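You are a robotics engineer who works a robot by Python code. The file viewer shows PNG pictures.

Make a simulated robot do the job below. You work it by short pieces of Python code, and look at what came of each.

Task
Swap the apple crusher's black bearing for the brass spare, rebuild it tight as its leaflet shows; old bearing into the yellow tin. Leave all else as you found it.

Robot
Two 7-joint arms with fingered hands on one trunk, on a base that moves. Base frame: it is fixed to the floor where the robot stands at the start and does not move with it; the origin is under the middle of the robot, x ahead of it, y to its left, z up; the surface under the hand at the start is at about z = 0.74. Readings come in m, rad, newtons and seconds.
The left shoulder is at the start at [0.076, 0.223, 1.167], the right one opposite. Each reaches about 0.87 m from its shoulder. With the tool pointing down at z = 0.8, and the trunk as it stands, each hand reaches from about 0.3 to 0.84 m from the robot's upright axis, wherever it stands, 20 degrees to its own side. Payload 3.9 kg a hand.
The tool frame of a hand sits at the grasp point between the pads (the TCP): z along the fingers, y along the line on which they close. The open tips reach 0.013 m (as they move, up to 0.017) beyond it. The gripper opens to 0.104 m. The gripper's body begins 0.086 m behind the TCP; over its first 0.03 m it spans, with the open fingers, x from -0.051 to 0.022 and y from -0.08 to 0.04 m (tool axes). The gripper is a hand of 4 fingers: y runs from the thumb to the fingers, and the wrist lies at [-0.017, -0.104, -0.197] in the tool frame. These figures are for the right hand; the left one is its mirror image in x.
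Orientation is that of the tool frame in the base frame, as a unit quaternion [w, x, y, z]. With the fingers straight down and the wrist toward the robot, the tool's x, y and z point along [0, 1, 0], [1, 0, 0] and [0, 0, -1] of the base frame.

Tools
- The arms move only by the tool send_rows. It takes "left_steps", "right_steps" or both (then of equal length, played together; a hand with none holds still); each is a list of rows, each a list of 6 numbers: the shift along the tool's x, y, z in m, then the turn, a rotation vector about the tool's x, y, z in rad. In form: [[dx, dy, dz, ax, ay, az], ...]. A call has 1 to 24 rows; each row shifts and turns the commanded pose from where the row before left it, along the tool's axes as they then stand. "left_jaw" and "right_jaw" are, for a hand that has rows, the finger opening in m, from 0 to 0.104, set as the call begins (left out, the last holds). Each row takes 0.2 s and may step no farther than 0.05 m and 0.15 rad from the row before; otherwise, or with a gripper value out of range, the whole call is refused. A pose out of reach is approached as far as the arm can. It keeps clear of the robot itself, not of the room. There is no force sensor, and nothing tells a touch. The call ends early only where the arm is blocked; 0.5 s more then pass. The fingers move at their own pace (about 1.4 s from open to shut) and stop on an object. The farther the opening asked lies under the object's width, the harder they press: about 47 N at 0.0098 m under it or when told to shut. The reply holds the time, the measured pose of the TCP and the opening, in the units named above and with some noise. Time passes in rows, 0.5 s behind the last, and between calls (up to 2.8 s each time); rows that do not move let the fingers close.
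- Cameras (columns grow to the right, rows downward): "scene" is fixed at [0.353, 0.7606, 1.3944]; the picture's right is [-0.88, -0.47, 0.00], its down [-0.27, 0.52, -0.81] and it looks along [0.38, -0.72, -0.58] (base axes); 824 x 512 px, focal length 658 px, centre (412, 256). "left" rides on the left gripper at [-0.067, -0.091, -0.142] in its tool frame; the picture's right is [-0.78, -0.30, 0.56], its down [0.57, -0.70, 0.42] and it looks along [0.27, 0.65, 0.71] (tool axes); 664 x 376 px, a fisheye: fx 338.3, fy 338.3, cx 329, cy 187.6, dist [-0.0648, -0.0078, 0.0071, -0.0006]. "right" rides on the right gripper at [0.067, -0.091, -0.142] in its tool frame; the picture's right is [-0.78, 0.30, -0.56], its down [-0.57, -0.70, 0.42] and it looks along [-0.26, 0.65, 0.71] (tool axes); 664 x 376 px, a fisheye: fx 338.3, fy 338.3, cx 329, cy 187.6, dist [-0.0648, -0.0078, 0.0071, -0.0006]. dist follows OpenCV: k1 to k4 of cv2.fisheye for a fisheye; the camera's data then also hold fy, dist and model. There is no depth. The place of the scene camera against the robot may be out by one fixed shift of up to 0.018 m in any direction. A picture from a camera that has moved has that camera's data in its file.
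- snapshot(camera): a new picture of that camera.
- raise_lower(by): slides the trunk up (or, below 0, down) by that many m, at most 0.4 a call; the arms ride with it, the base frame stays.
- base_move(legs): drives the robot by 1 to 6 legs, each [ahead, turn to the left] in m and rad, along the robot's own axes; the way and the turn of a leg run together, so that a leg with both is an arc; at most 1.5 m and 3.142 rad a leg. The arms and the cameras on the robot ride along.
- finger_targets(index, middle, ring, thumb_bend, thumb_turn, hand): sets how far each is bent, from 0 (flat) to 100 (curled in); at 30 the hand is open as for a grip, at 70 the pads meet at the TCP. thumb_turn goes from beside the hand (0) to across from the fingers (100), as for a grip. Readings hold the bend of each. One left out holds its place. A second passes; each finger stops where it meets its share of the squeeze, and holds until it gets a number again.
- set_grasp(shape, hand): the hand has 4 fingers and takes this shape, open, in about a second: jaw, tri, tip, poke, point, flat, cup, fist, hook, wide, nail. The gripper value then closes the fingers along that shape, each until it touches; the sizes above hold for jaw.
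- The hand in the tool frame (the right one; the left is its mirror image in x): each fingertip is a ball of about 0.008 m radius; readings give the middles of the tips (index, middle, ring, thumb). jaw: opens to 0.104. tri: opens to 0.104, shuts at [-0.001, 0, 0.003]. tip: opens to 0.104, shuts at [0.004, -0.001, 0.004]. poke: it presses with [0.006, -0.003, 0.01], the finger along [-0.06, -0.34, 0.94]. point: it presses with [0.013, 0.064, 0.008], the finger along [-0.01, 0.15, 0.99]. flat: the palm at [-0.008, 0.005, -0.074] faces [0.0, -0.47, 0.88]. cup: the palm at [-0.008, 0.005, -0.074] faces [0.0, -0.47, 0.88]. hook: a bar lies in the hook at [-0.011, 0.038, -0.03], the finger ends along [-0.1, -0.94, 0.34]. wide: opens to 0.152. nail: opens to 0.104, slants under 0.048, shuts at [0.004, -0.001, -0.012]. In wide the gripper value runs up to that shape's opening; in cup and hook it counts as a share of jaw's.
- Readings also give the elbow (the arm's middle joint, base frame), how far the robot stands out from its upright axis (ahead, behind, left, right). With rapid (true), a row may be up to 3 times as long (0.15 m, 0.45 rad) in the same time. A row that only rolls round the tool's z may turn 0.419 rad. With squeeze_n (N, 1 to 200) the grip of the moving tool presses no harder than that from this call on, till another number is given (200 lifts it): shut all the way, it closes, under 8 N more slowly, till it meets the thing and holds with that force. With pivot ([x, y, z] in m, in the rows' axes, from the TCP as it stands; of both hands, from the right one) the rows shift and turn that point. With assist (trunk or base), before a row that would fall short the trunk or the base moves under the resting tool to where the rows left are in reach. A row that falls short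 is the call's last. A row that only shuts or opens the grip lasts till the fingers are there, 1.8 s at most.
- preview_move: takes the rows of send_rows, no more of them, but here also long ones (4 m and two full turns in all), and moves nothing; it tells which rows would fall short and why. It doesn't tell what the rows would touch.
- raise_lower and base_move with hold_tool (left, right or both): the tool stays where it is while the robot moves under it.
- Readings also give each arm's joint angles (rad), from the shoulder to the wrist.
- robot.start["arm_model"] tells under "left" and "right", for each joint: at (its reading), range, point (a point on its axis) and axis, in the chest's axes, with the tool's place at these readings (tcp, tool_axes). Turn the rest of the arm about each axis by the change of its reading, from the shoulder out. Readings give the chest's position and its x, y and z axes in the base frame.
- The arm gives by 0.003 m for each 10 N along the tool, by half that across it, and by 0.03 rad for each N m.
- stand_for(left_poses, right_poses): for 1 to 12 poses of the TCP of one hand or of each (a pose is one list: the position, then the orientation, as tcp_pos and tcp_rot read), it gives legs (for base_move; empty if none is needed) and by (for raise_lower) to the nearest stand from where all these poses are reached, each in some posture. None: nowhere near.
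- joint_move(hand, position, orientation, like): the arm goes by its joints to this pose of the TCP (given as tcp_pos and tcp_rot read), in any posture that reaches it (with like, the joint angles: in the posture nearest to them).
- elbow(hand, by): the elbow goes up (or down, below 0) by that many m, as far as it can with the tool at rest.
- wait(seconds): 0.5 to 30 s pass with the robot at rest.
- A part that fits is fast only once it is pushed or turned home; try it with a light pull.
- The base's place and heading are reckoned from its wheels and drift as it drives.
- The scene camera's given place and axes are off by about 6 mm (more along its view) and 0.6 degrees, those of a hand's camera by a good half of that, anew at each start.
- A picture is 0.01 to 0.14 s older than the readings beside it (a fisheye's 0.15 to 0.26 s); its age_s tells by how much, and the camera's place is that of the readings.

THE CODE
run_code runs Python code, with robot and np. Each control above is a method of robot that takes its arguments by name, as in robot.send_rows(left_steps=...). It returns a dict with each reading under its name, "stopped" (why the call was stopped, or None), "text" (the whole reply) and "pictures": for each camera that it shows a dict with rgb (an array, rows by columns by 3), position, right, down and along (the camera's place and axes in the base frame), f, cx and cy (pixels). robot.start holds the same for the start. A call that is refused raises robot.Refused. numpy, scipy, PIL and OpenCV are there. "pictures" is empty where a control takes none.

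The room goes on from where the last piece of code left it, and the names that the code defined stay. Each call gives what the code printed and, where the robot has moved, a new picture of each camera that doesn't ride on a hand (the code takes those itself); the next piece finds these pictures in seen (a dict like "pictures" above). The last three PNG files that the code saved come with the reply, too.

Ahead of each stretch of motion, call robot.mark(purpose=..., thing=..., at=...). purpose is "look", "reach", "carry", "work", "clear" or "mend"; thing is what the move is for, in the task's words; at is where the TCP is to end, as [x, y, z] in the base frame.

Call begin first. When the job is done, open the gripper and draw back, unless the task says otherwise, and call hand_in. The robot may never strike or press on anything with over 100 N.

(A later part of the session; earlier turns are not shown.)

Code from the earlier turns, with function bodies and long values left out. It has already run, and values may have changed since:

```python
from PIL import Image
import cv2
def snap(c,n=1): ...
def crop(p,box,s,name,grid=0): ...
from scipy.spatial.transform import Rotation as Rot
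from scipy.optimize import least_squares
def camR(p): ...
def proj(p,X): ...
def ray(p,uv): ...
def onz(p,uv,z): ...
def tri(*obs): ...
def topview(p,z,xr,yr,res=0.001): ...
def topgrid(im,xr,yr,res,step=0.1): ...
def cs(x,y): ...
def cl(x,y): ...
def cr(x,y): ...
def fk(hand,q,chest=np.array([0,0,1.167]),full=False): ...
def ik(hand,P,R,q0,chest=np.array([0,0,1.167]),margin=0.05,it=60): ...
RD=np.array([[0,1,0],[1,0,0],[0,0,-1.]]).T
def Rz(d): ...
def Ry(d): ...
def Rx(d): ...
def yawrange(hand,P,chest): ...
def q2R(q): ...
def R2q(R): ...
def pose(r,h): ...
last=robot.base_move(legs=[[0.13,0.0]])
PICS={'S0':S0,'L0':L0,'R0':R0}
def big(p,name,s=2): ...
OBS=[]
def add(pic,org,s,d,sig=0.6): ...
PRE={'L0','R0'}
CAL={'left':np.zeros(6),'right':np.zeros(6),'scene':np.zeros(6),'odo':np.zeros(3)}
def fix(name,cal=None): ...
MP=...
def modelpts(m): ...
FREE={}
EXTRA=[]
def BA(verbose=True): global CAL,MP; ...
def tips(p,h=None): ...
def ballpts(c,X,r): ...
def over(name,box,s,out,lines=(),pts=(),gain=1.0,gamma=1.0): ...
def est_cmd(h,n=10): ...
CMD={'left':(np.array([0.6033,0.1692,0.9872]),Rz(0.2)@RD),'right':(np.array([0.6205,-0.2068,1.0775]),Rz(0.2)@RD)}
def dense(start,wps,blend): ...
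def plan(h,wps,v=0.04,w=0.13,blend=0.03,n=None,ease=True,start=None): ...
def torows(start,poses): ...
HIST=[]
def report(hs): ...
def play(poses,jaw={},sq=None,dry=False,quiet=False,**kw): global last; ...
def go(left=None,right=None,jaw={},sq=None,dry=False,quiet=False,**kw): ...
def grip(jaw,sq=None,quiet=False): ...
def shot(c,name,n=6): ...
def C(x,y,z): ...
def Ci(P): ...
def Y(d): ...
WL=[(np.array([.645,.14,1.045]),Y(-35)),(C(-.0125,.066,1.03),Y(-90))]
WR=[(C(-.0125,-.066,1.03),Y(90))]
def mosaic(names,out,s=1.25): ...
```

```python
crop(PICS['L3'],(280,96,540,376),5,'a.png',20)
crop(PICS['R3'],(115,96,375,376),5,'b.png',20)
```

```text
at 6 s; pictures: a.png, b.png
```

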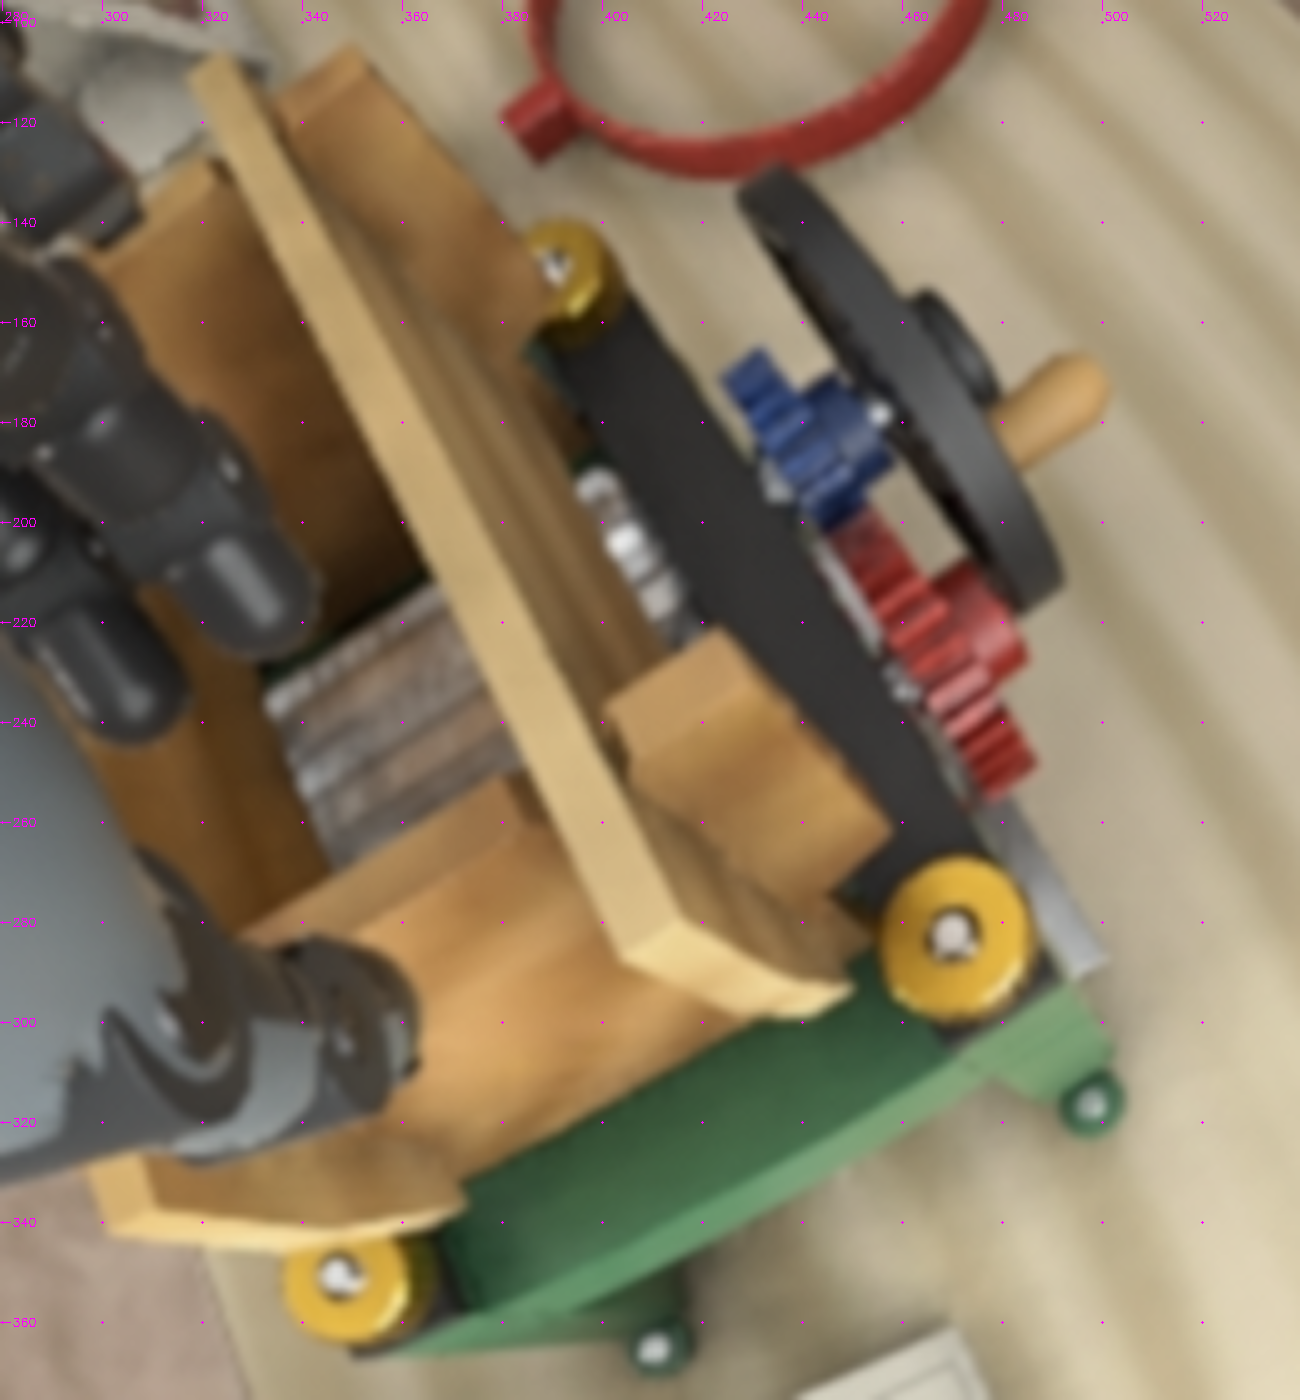

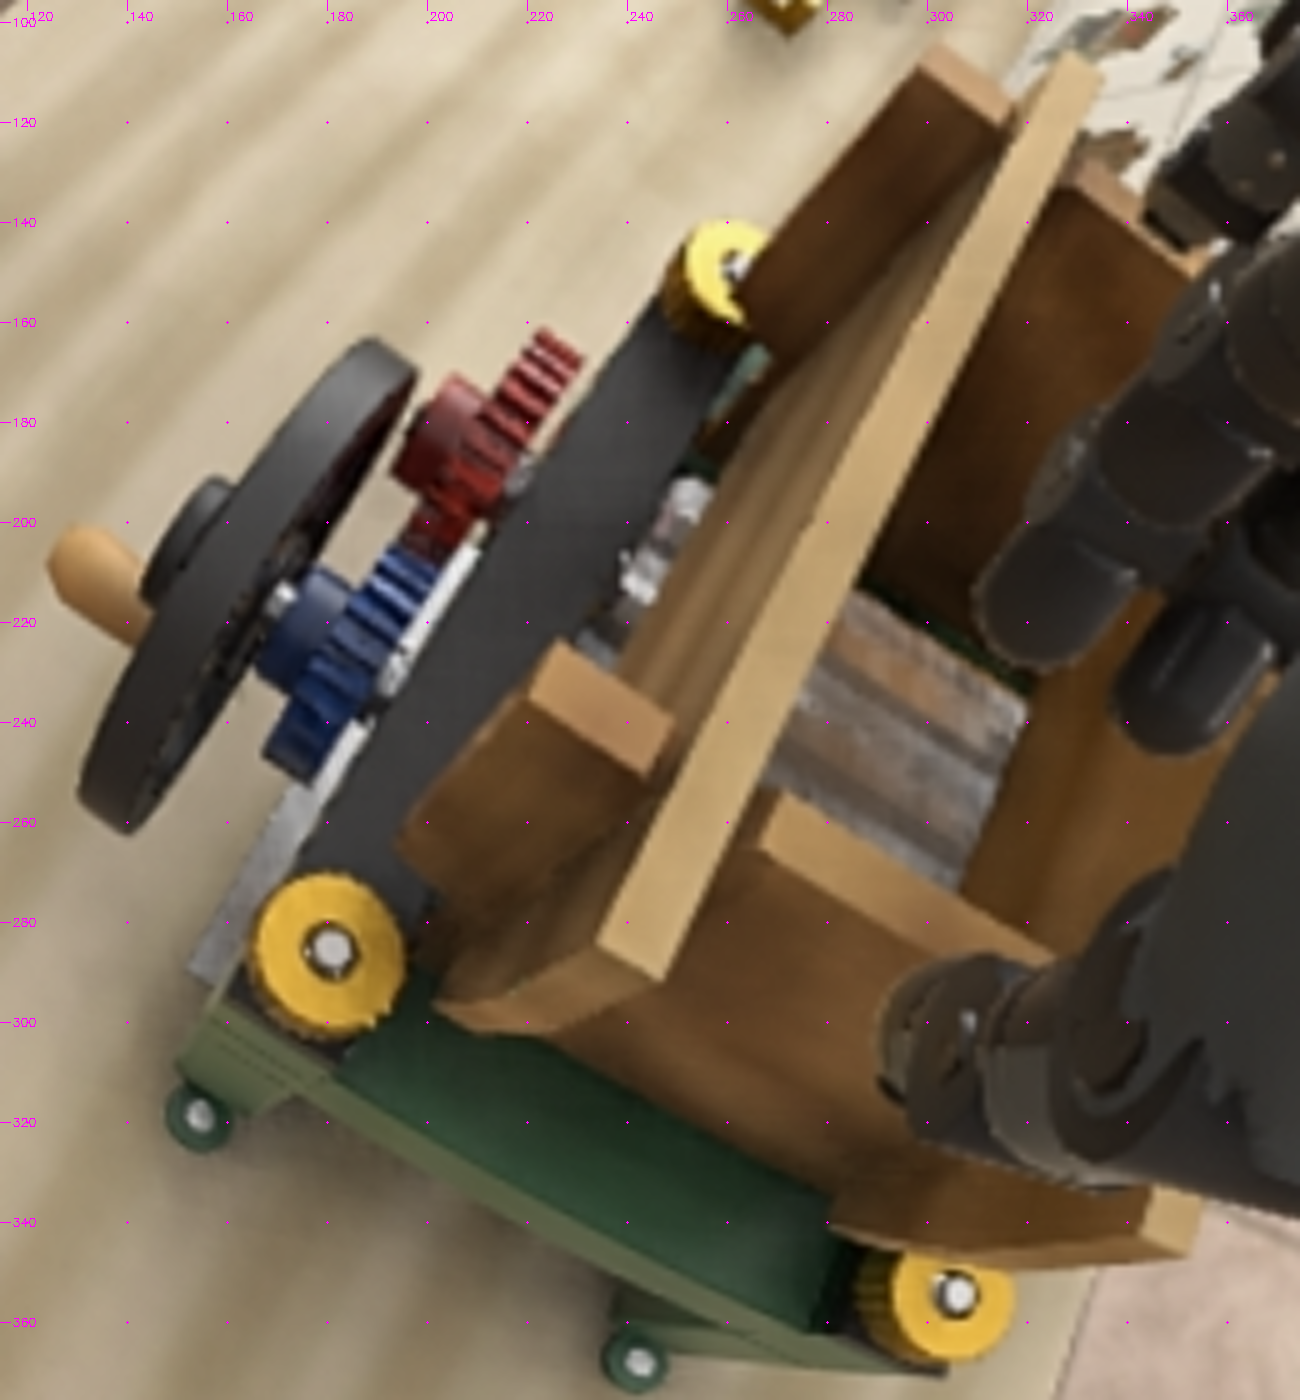

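```python
add('L2',(290,20),5,dict(studFR=(835,377),studFL=(659,1089),footFL=(808,1323),footBL=(417,1223),sFL_i=(277,902),sFL_o=(322,908),sFR_i=(569,76),sFR_o=(604,73),sBR_o=(257,128),sBR_i=(289,123),eFL_i=(497,741),eFL_o=(486,797),eFR_o=(673,136),eFR_i=(670,163),eBR_o=(160,206),eBR_i=(149,233)))
add('R2',(95,45),5,dict(studFL=(376,367),studFR=(536,1125),studBR=(1076,1004),footFR=(440,1317),footBR=(839,1215),sFL_o=(584,52),sFL_i=(622,52),sBL_i=(930,88),sBL_o=(963,92),sFR_o=(838,988),sFR_i=(887,977),eFL_o=(497,125),eFL_i=(499,159),eBL_o=(1072,172),eBL_i=(1081,203),eFR_i=(647,810),eFR_o=(661,868)))
add('L3',(280,96),5,dict(studFR=(554,266),studFL=(952,933),studBL=(339,1275),footFL=(1092,1105),footBL=(654,1350),sFL_i=(622,958),sFL_o=(679,919),sFR_i=(187,74),sFR_o=(222,50),sBL_o=(108,1232),sBL_i=(155,1208),eFR_o=(352,44),eFR_i=(368,68),eFL_i=(718,627),eFL_o=(746,672,1)))
add('R3',(115,96),5,dict(studFR=(333,950),studBR=(958,1295),footFR=(199,1114),footBR=(639,1361),sFR_o=(596,940),sFR_i=(661,981),sFL_o=(1069,50),sFL_i=(1106,73),sBR_i=(1139,1235),sBR_o=(1190,1255),eFR_i=(561,641),eFR_o=(527,694),eFL_o=(939,41),eFL_i=(918,66)))
PICS['L0']['cmd']=(np.array([0.4766,0.1673,0.9873]),RD); PICS['R0']['cmd']=(np.array([0.4929,-0.209,1.0778]),RD)
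MOUNT={}
def mounts():
    for h in('left','right'):
        ps=[p for p in PICS.values() if p.get('hand')==h]
        t=np.array([pose(p['read'],h)[1].T@(p['position']-pose(p['read'],h)[0]) for p in ps])
        MOUNT[h]=(t.mean(0),Rot.from_matrix([camR(p)@pose(p['read'],h)[1] for p in ps]).mean().as_matrix()); print(h,t.mean(0),t.std(0))
mounts()
def toolpose(p):
    h=p['hand']; t,M=MOUNT[h]; R1_=M.T@camR(p); R1_=R1_.T
    a=pose(p['read'],h); Rs=[a[1],R1_]; w=[1,1]
    if p.get('cmd') is not None: Rs.append(p['cmd'][1]); w.append(2)
    R=Rot.from_matrix(Rs).mean(weights=w).as_matrix(); Ps=[a[0],p['position']-R@t]+([p['cmd'][0]] if len(w)>2 else [])
    return np.average(Ps,0,w),R
DEV={}
def fix(name,cal=None,dev=None):
    cal=cal or CAL; p=PICS[name]; h=p.get('hand','scene')
    if h=='scene': pos,R=p['position'],camR(p)
    else:
        if 'tp' not in p: p['tp']=toolpose(p)
        P_,R_=p['tp']; d=(dev if dev is not None else DEV).get(name,np.zeros(6))
        P_=P_+d[:3]; R_=Rot.from_rotvec(d[3:]).as_matrix()@R_
        pos=P_+R_@MOUNT[h][0]; R=MOUNT[h][1]@R_.T
    c=cal[h]; pos=pos+R.T@c[:3]; R=Rot.from_rotvec(c[3:]).as_matrix()@R
    if name in PRE:
        o=cal['odo']; Q=Rz(np.degrees(o[2])); pos=Q@pos+[o[0],o[1],0]; R=R@Q.T
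    d=dict(p); d.update(position=pos,right=R[0],down=R[1],along=R[2]); return d
def BA(verbose=True):
    global CAL,MP
    from scipy.sparse import lil_matrix
    mk=list(MP); mp=modelpts(MP); names=sorted({o[1] for o in OBS}-set(mp))
    names=[n for n in names if sum(o[1]==n for o in OBS)>1]
    for n in names:
        if n not in FREE: FREE[n]=tri(*[(fix(o[0]),o[2]) for o in OBS if o[1]==n])[0]
    ob=[o for o in OBS if o[1] in names or o[1] in mp]
    pics=sorted({o[0] for o in ob}); hp=[p for p in pics if PICS[p].get('hand','scene')!='scene']
    x0=np.r_[CAL['left'],CAL['right'],CAL['scene'],CAL['odo'],[MP[k] for k in mk],np.concatenate([FREE[n] for n in names]),np.concatenate([DEV.get(p,np.zeros(6)) for p in hp])]
    i1=21+len(mk); i2=i1+3*len(names)
    def un(x): return {'left':x[:6],'right':x[6:12],'scene':x[12:18],'odo':x[18:21]},dict(zip(mk,x[21:i1])),dict(zip(names,x[i1:i2].reshape(-1,3))),dict(zip(hp,x[i2:].reshape(-1,6)))
    idx={p:[o for o in ob if o[0]==p] for p in pics}
    def res(x):
        cal,m,fr,dev=un(x); pts=modelpts(m); pts.update(fr); r=[]
        for p in pics:
            c=fix(p,cal,dev); oo=idx[p]
            r.append(((proj(c,np.array([pts[o[1]] for o in oo]))-np.array([o[2] for o in oo]))/np.array([o[3] for o in oo])[:,None]).ravel())
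        r+=[cal['left']/([.003]*3+[.005]*3),cal['right']/([.003]*3+[.005]*3),cal['scene']/([.012]*3+[.01]*3),cal['odo']/[.004,.004,.005]]
        r+=[dev[p]/([.0005]*3+[.0015]*3) for p in hp]
        for f in EXTRA: r.append(np.atleast_1d(f(pts,m,cal)))
        return np.concatenate(r)
    s=least_squares(res,x0,loss='soft_l1',f_scale=2,x_scale=0.01,max_nfev=12)
    CAL,m,fr,dev=un(s.x); MP={k:float(v) for k,v in m.items()}; FREE.update(fr); DEV.update(dev)
    if verbose:
        sd=np.sqrt(np.diag(np.linalg.pinv(s.jac.T@s.jac)))
        for i,k in enumerate(CAL): print(k,CAL[k],sd[6*i:6*i+len(CAL[k])])
        print(' '.join('%s=%.4f(%.1f)'%(k,v,1000*sd[21+i]) for i,(k,v) in enumerate(MP.items())))
        pts=modelpts(MP); pts.update(FREE)
        for p in pics:
            e=[(o[1],(proj(fix(p),pts[o[1]])-o[2])) for o in idx[p]]
            print(p,len(e),'rms %.2f'%np.sqrt(np.mean([x[1]@x[1] for x in e])),(DEV.get(p,np.zeros(1))*1000).round(1),[(n,v.round(1).tolist()) for n,v in e if np.linalg.norm(v)>1.5])
BA(); print({k:Ci(v) for k,v in FREE.items()})
def tips(p,h=None):
    h=h or p['hand']; P_,R_=p['tp'] if 'tp' in p else pose(p['read'],h); return np.array(p['read'][h+'_fingertips'])@R_.T+P_
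a=over('L3',(270,170,400,340),5,None,[ballpts(fix('L3'),t,.008) for t in tips(PICS['L3'])],gamma=.6)
b=over('R3',(270,170,400,340),5,None,[ballpts(fix('R3'),t,.008) for t in tips(PICS['R3'])],gamma=.6)
Image.fromarray(np.hstack([a,b])).save('a.png')
```

```text
left [-0.0677 -0.0903 -0.1431] [0.0003 0.0015 0.0011]
right [ 0.0658 -0.0909 -0.1437] [0.0011 0.0013 0.0008]
left [ 0.002  -0.0024 -0.0034  0.0053 -0.0031  0.0012] [0.0015 0.0014 0.0018 0.0024 0.002  0.0024]
right [-0.0027 -0.002   0.0026 -0.0028 -0.0075 -0.0039] [0.0015 0.0013 0.0018 0.0024 0.0021 0.0024]
scene [ 0.0196 -0.0002 -0.0074 -0.0001  0.0011  0.0118] [0.004  0.0036 0.0045 0.0031 0.0041 0.0028]
odo [-0.0025  0.0015  0.0001] [0.0008 0.0017 0.0023]
cx=0.7232(0.8) cy=-0.0336(0.6) psi=-0.1014(3.0) sa=0.0642(0.4) sb=0.0859(0.4) sz=0.8925(2.8) fa=0.0642(0.4) fb=0.1072(0.6) fz=0.7446(3.3) hx=-0.0004(0.3) hy=-0.0002(0.2) so=0.0441(0.3) si=0.0357(0.2) sl=0.0915(0.4) st=0.9881(2.6) ew=0.0647(0.3) eo=0.0696(0.3) ei=0.0615(0.3) et=0.9880(2.6)
L0 7 rms 0.53 [ 0.1 -0.2  0.1 -0.3 -0.4 -0.3] []
L1 12 rms 0.57 [ 0.2 -0.1  0.3  0.5  0.1 -1.2] []
L2 16 rms 0.66 [ 0.3  0.9 -0.3  1.6  1.5  5.3] []
L3 15 rms 0.58 [-0.6 -0.  -0.1 -1.3  0.2 -1. ] []
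R0 17 rms 0.55 [-0.1  0.2 -0.1  0.5 -0.3  0.4] []
R1 21 rms 0.53 [ 0.3 -0.3 -0.5 -0.7  0.4  0.2] []
R2 17 rms 0.46 [ 0.2 -0.2  0.3  1.  -0.5 -2.1] []
R3 14 rms 0.45 [-0.5 -0.1  0.3 -0.3 -0.4  0.7] []
S0 21 rms 0.45 [0.] []
{'hub': array([-0.129 , -0.0262,  0.8603]), 'red': array([-0.1027,  0.0289,  0.8631])}
at 6 s; pictures: a.png
```

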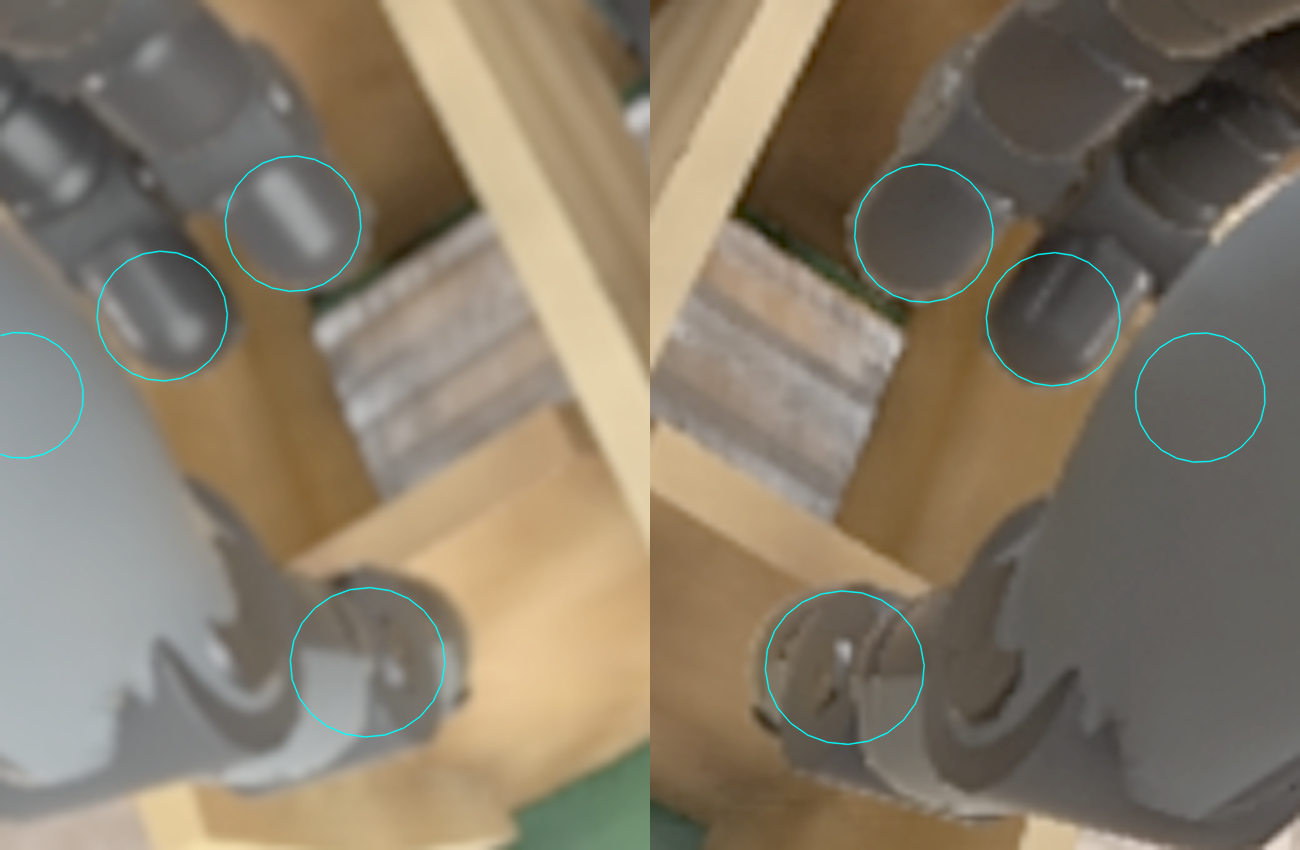

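```python
HG={'left':C(-.0118,.0653,.970),'right':C(-.0118,-.0657,.970)}
HR={'left':Y(-90),'right':Y(90)}
go([(HG['left'],HR['left'])],[(HG['right'],HR['right'])],v=.022)
grip({'left':0,'right':0},sq=25)
shot('left','L4'); shot('right','R4')
print(last['left_fingertips'],last['right_fingertips'])
mosaic(['L4','R4'],'a.png')
```

```text
NOTE ["left joints allow a turn about the tool's z of: [1.396, -2.269]", "right joints allow a turn about the tool's z of: [3.316, -2.443]"]
left t 7.3 cmd [0.718  0.0325 0.97  ] err mm [-0.3  1.9 -1.5] deg [-0.22  0.24 -0.04] open 0.0355 bend [56.0, 56.0, 56.0, 57.0, 100.0] q [0.908, 0.408, -0.401, 1.517, 1.34, -1.691, -0.777] chest z 1.1682
right t 7.3 cmd [ 0.7048 -0.0978  0.97  ] err mm [ 1.7 -0.7  1. ] deg [-0.23  0.01 -0.15] open 0.0352 bend [56.0, 56.0, 56.0, 57.0, 100.0] q [0.824, 0.761, -0.49, 1.744, 1.513, -1.485, -0.592] chest z 1.1682
NOTE ["left joints allow a turn about the tool's z of: [1.396, -2.269]", "right joints allow a turn about the tool's z of: [3.316, -2.443]"]
left t 9.5 cmd [0.718  0.0325 0.97  ] err mm [-0.3  2.1 -1.3] deg [-0.22  0.13 -0.04] open 0.0029 bend [69.0, 69.0, 68.0, 69.0, 100.0] q [0.908, 0.408, -0.401, 1.515, 1.342, -1.691, -0.78] chest z 1.1681
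right t 9.5 cmd [ 0.7048 -0.0978  0.97  ] err mm [ 0.1 -0.5  2.1] deg [-0.01 -0.11  0.08] open 0.0022 bend [70.0, 69.0, 69.0, 68.0, 100.0] q [0.827, 0.759, -0.492, 1.738, 1.515, -1.487, -0.599] chest z 1.1681
[[-0.0075, 0.0091, 0.0037], [0.0111, 0.0104, 0.0042], [0.0306, 0.0102, 0.001], [-0.0005, -0.0093, 0.0031]] [[0.0069, 0.0073, 0.0037], [-0.0106, 0.0075, 0.0037], [-0.0302, 0.0081, 0.0008], [0.0004, -0.0114, 0.0031]]
at 9 s; pictures: scene, a.png
```

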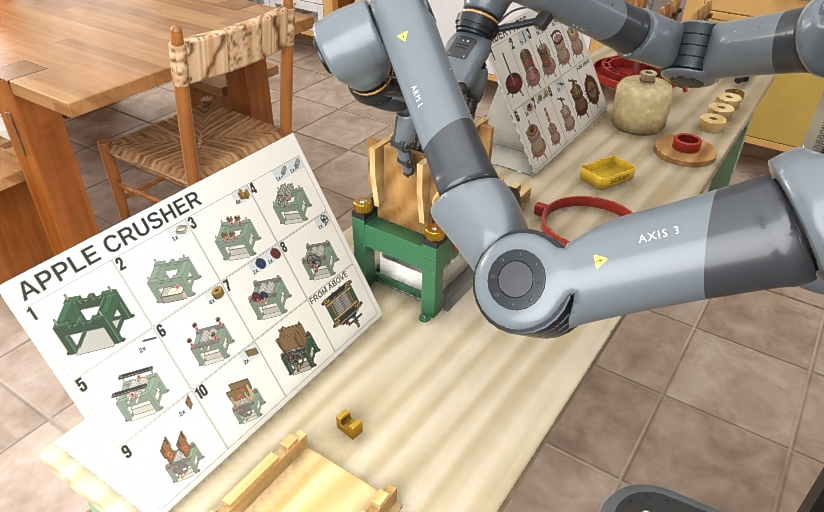

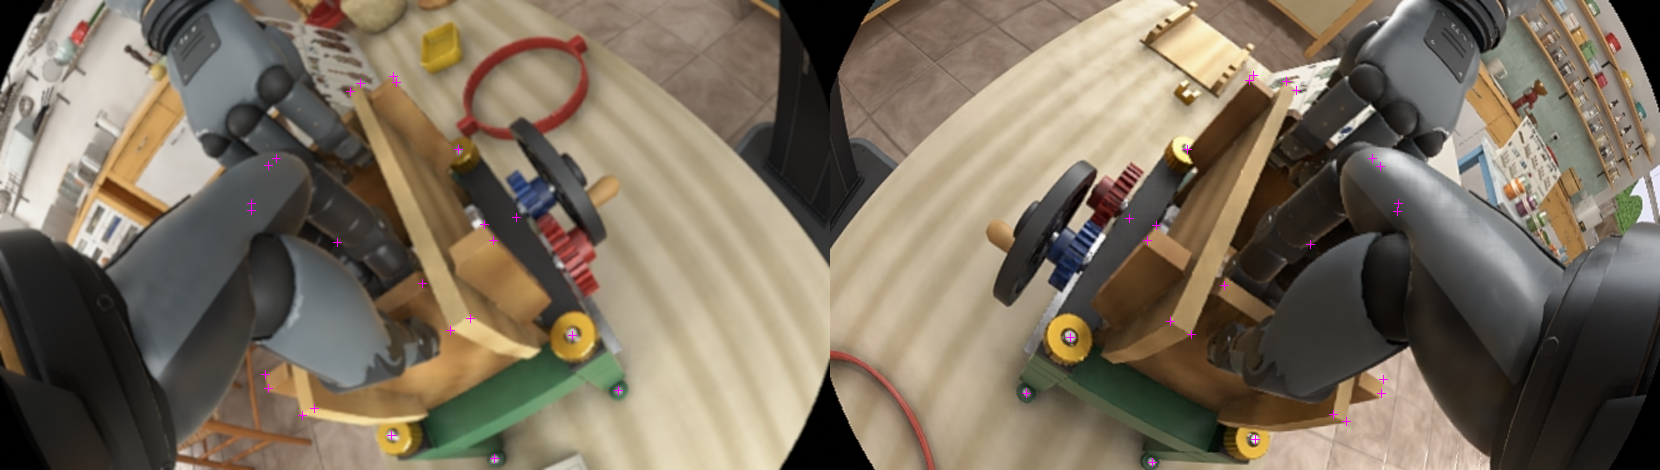

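```python
a=over('L4',(260,170,420,340),4,None,[ballpts(fix('L4'),t,.008) for t in tips(PICS['L4'])],gamma=.6)
b=over('R4',(250,170,410,340),4,None,[ballpts(fix('R4'),t,.008) for t in tips(PICS['R4'])],gamma=.6)
Image.fromarray(np.hstack([a,b])).save('a.png')
shot('scene','S4')
over('S4',(360,100,480,220),8,'b.png',[ballpts(fix('S4'),t,.008) for t in tips(PICS['S4'],'left')],pts=list(modelpts(MP).values()),gamma=.8);
```

```text
at 9 s; pictures: a.png, b.png
```

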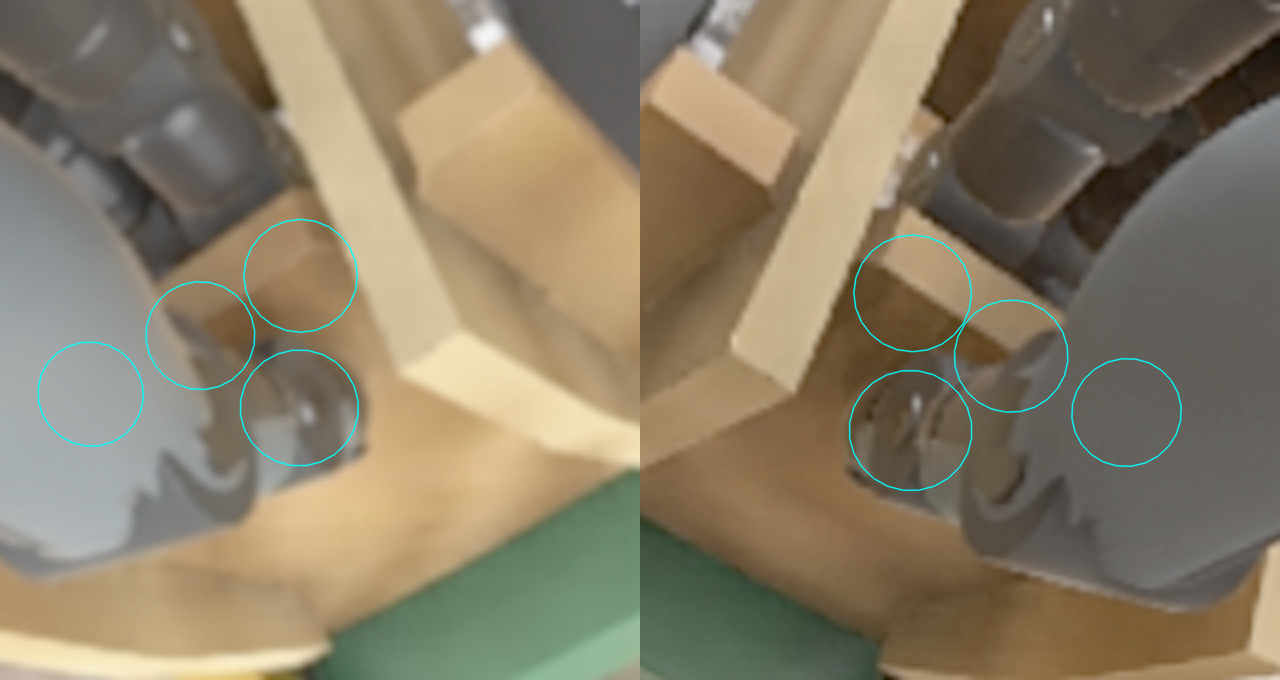

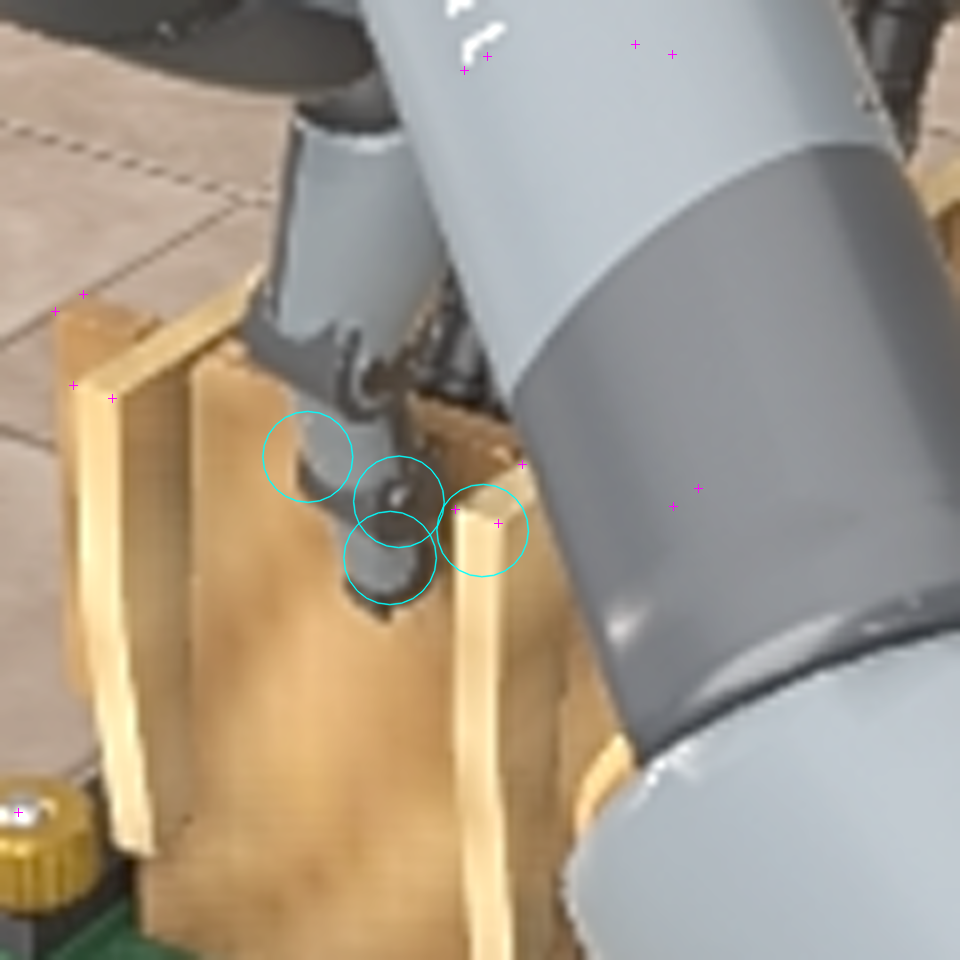

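```python
UP=np.array([0,0,1.])
robot.mark(purpose='carry',thing='hopper of the apple crusher',at=[.52,.27,.87])
go([(HG['left']+.015*UP,HR['left'])],[(HG['right']+.015*UP,HR['right'])],v=.004)
shot('left','L5'); shot('right','R5'); shot('scene','S5')
print(last['left_fingertips'],last['right_fingertips'])
def hopperpts(dz=0): return [v+dz*UP for k,v in modelpts(MP).items() if k[0] in 'se' and not k.startswith('stud')]
a=over('L5',(200,40,520,376),2.5,None,pts=hopperpts(.015)); b=over('R5',(130,40,450,376),2.5,None,pts=hopperpts(.015))
Image.fromarray(np.hstack([a,b])).save('a.png')
over('S5',(340,100,480,260),6,'b.png',pts=hopperpts(.015));
```

```text
NOTE ["left joints allow a turn about the tool's z of: [1.396, -2.094]", "right joints allow a turn about the tool's z of: [3.316, -2.443]"]
left t 11.3 cmd [0.718  0.0325 0.985 ] err mm [ 0.2 -1.  -1.1] deg [-0.11  0.12 -0.15] open 0.0028 bend [69.0, 69.0, 69.0, 69.0, 100.0] q [0.93, 0.41, -0.391, 1.522, 1.354, -1.712, -0.757] chest z 1.1671
right t 11.3 cmd [ 0.7048 -0.0978  0.985 ] err mm [ 3.2 -0.7 -0.8] deg [0.   0.   0.08] open 0.0023 bend [70.0, 69.0, 69.0, 68.0, 100.0] q [0.85, 0.763, -0.48, 1.737, 1.531, -1.508, -0.583] chest z 1.1671
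[[-0.0075, 0.0091, 0.0037], [0.0111, 0.0104, 0.0042], [0.0299, 0.0087, 0.0011], [-0.0005, -0.0093, 0.0031]] [[0.0069, 0.0073, 0.0037], [-0.011, 0.0094, 0.0037], [-0.0302, 0.0081, 0.0008], [0.0004, -0.0114, 0.0031]]
at 11 s; pictures: scene, a.png, b.png
```

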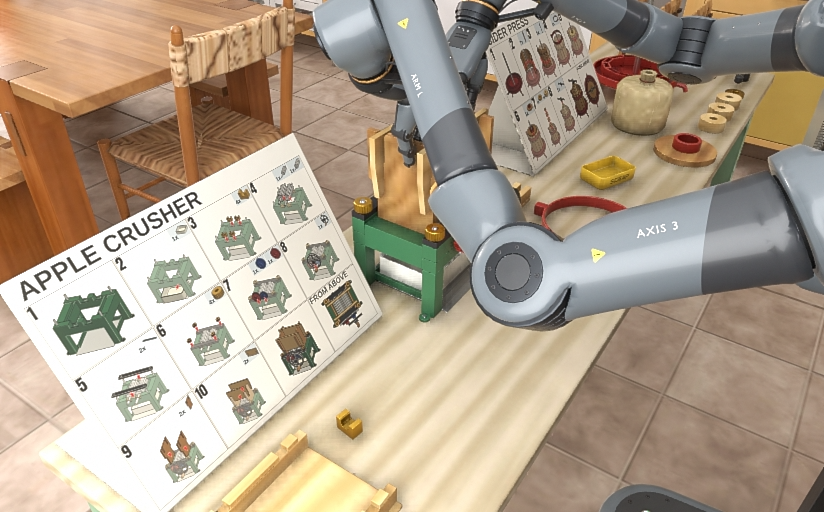

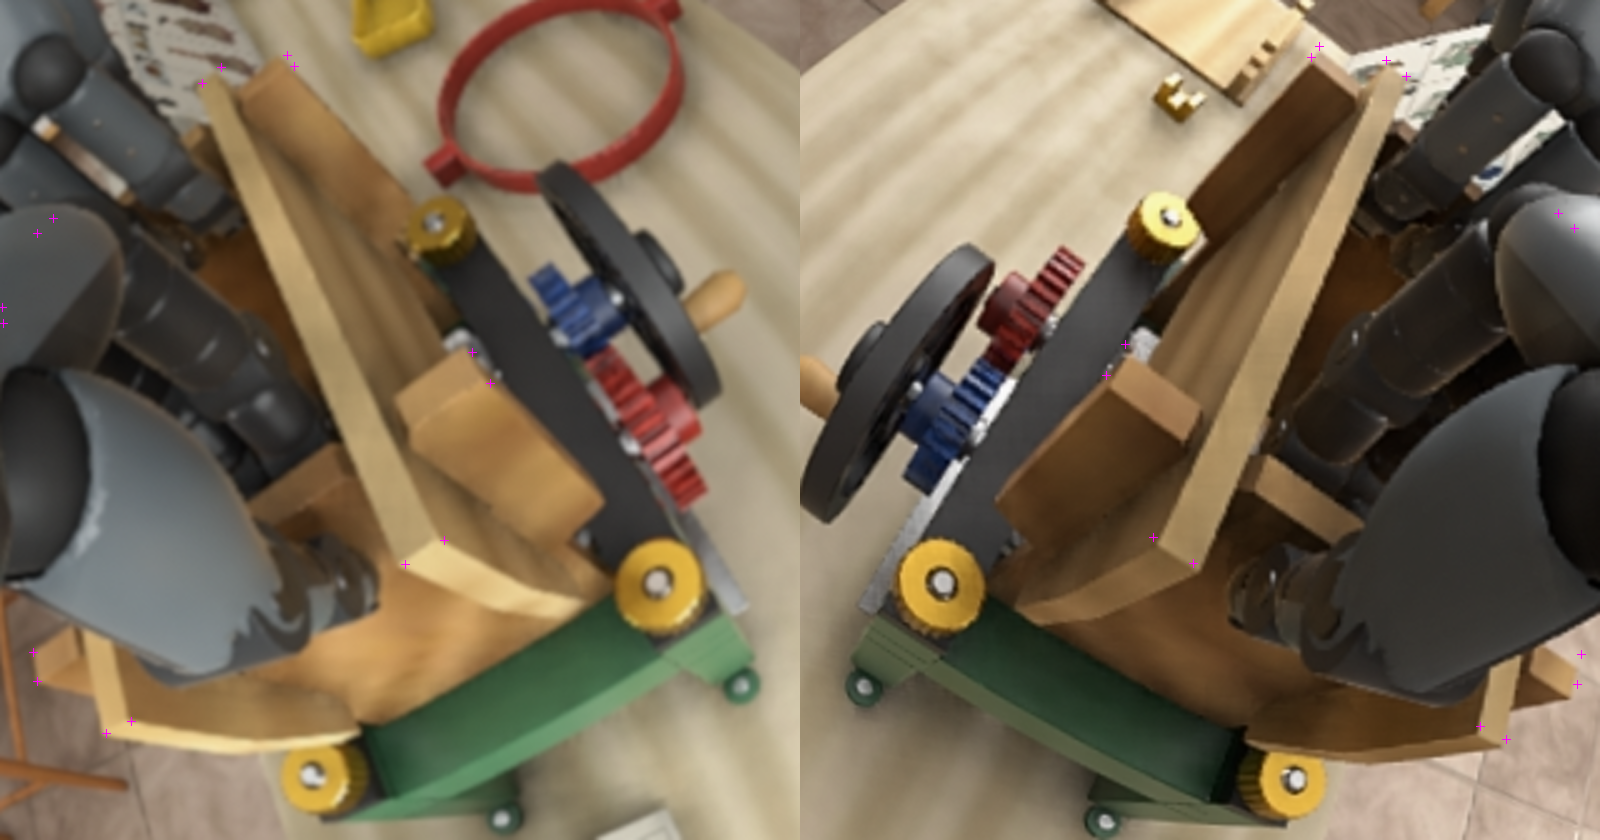

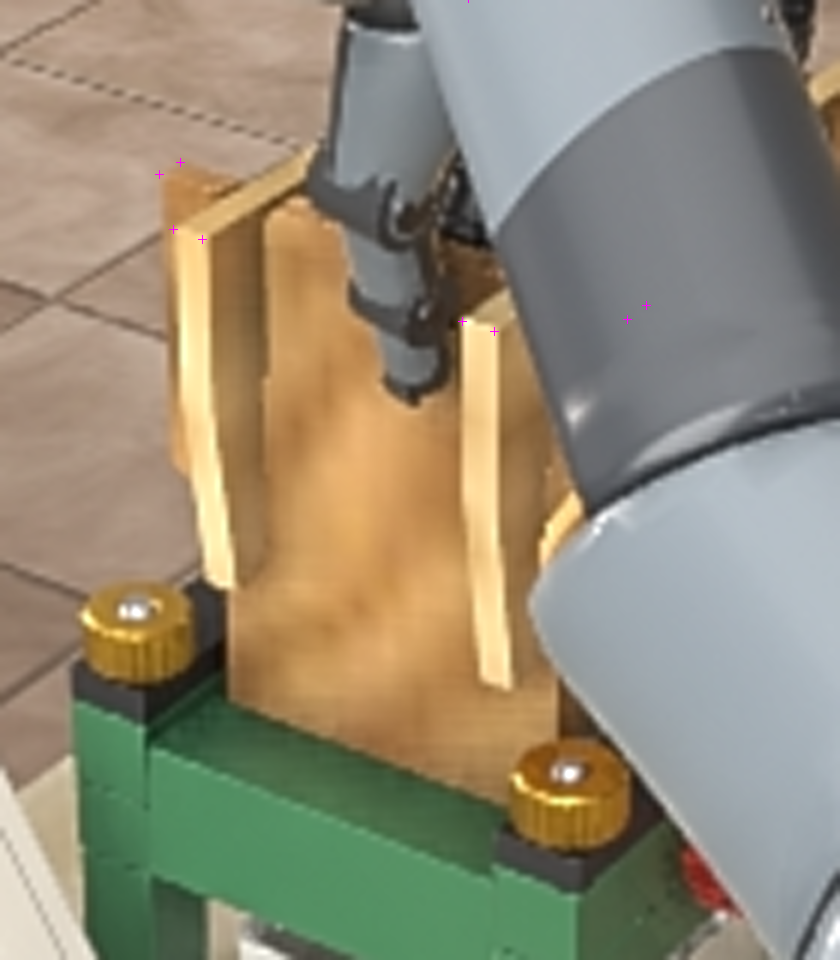

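```python
def CV(x,y,z): return Rz(np.degrees(MP['psi']))@np.array([x,y,z],float)
def hop(offs,**kw): return go([(HG['left']+CV(*o),HR['left']) for o in offs],[(HG['right']+CV(*o),HR['right']) for o in offs],**kw)
hop([(0,0,.09),(-.14,.17,.09),(-.225,.235,.02),(-.225,.235,-.11)],dry=True)
hop([(0,0,.085),(-.05,.06,.09)],v=.025,blend=.02)
shot('left','L6'); shot('right','R6'); shot('scene','S6')
big(PICS['L6'],'a.png'); big(PICS['R6'],'b.png')
```

```text
15 rows: every row is in reach
left fingertips at the last pose, as now bent (base frame): [[0.509, 0.281, 0.856], [0.528, 0.278, 0.856], [0.547, 0.277, 0.859], [0.519, 0.299, 0.857]]
right fingertips at the last pose, as now bent (base frame): [[0.499, 0.167, 0.856], [0.517, 0.166, 0.856], [0.536, 0.163, 0.859], [0.504, 0.148, 0.857]]
NOTE ["left joints allow a turn about the tool's z of: [2.269, -4.014]", "right joints allow a turn about the tool's z of: [3.665, -2.618]"]
left t 13.2 cmd [0.6744 0.0973 1.06  ] err mm [-1.9  1.6 -1. ] deg [-0.11  0.12 -0.04] open 0.0028 bend [69.0, 69.0, 69.0, 69.0, 100.0] q [0.942, 0.724, -0.358, 1.759, 1.672, -1.737, -0.625] chest z 1.165
right t 13.2 cmd [ 0.6611 -0.0331  1.06  ] err mm [ 0.6  2.2 -2.3] deg [-0.12 -0.11  0.08] open 0.0021 bend [70.0, 70.0, 70.0, 68.0, 100.0] q [0.976, 0.716, -0.489, 1.89, 1.541, -1.559, -0.309] chest z 1.165
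at 13 s; pictures: scene, a.png, b.png
```

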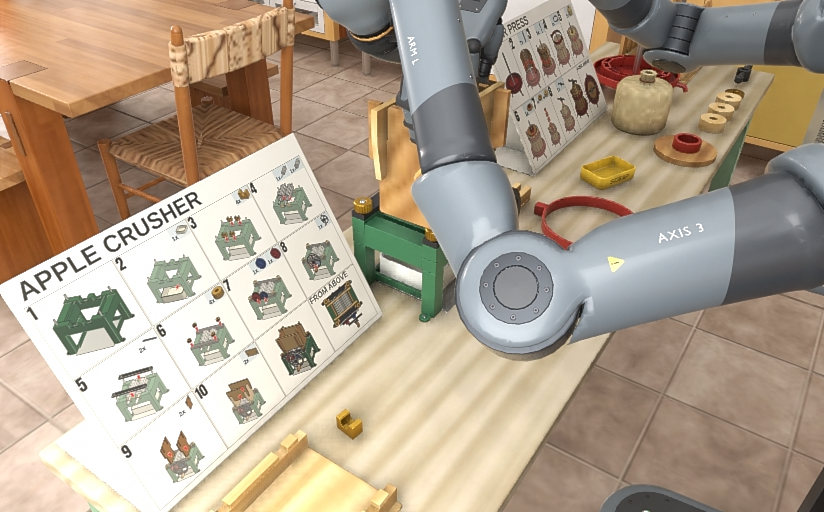

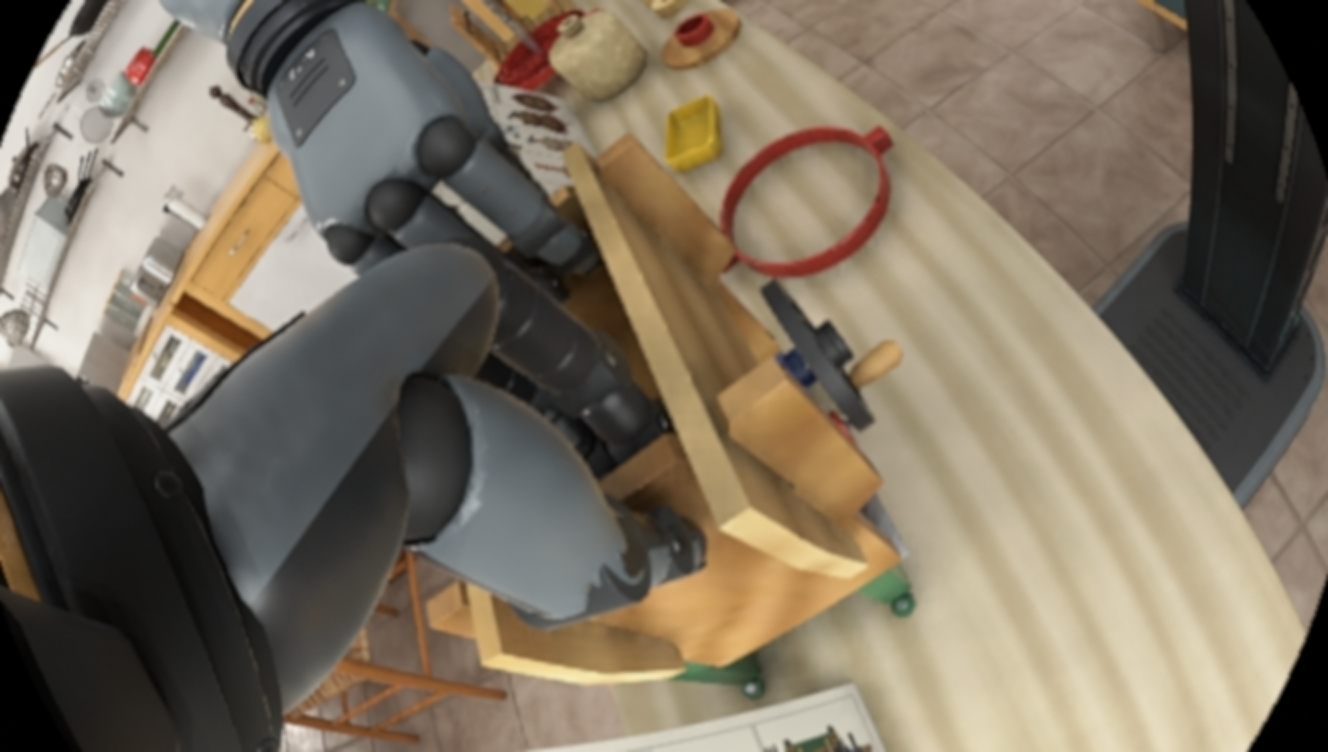

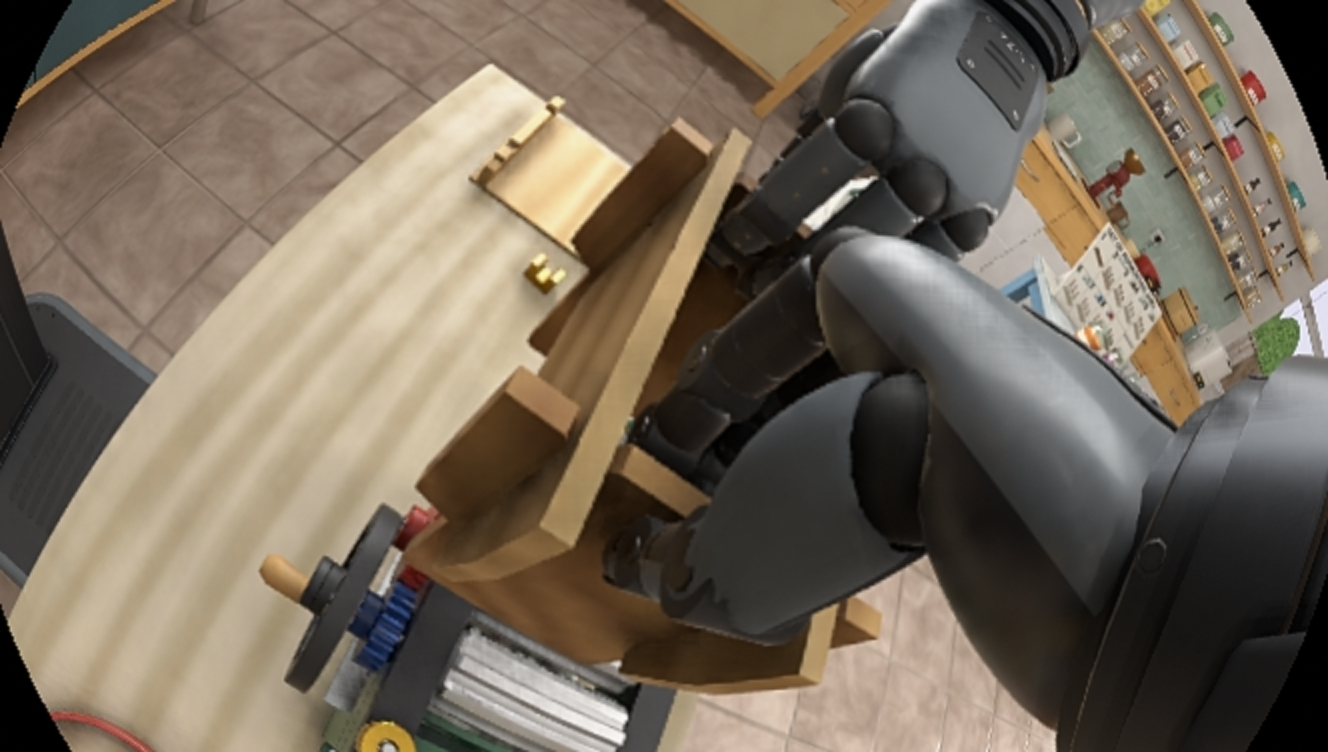

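```python
def onC(name,uv,axis,val):
    c=fix(name); d=Rz(-np.degrees(MP['psi']))@ray(c,uv); o=Ci(c['position']); return o+d*(val-o[axis])/d[axis]
def h2(x,y): return (x/2-.5,y/2-.5)
off=np.array([-.05,.06,.09])
for n,uv,y in(('L6',(900,556),.0696),('L6',(722,667),.0696),('R6',(402,558),-.0696),('R6',(590,664),-.0696)):
    print(n,onC(n,h2(*uv),1,y+.06)-off)
print('far',onC('L6',h2(778,350),1,-.0615+.06)-off,onC('R6',h2(527,340),1,.0615+.06)-off)
# table height from table-level corners seen in several views
print(tri((fix('S0'),(381.5,318)),(fix('L1'),(439.5,200)),(fix('L3'),(950/5+280-.5,1322/5+96-.5))))
def topC(name,z,xr,yr,res=0.001):
    p=fix(name); xs=np.arange(xr[1],xr[0],-res); ys=np.arange(yr[1],yr[0],-res)
    X=np.stack(list(np.meshgrid(xs,ys,indexing='ij'))+[np.full((len(xs),len(ys)),z)],-1)@Rz(np.degrees(MP['psi'])).T+[MP['cx'],MP['cy'],0]
    uv=proj(p,X).astype(np.float32); return cv2.remap(p['rgb'],uv[...,0],uv[...,1],cv2.INTER_CUBIC)
xr=(-.35,.1);yr=(-.6,.65)
Image.fromarray(np.vstack([topgrid(topC(n,.738,xr,yr),xr,yr,.001) for n in('S3','R6','L6')])).save('a.png')
crop(PICS['R6'],(170,270,370,376),7,'b.png',20)
```

```text
L6 [-0.0491  0.0696  0.8308]
L6 [0.0553 0.0696 0.8168]
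R6 [-0.0499 -0.0696  0.8342]
R6 [ 0.047  -0.0696  0.8366]
far [-0.0471 -0.0615  0.8324] [-0.0508  0.0615  0.8398]
(array([0.7302, 0.1062, 0.7378]), [[-0.6, -0.8], [1.3, 0.7], [0.1, 0.8]])
at 13 s; pictures: a.png, b.png
```

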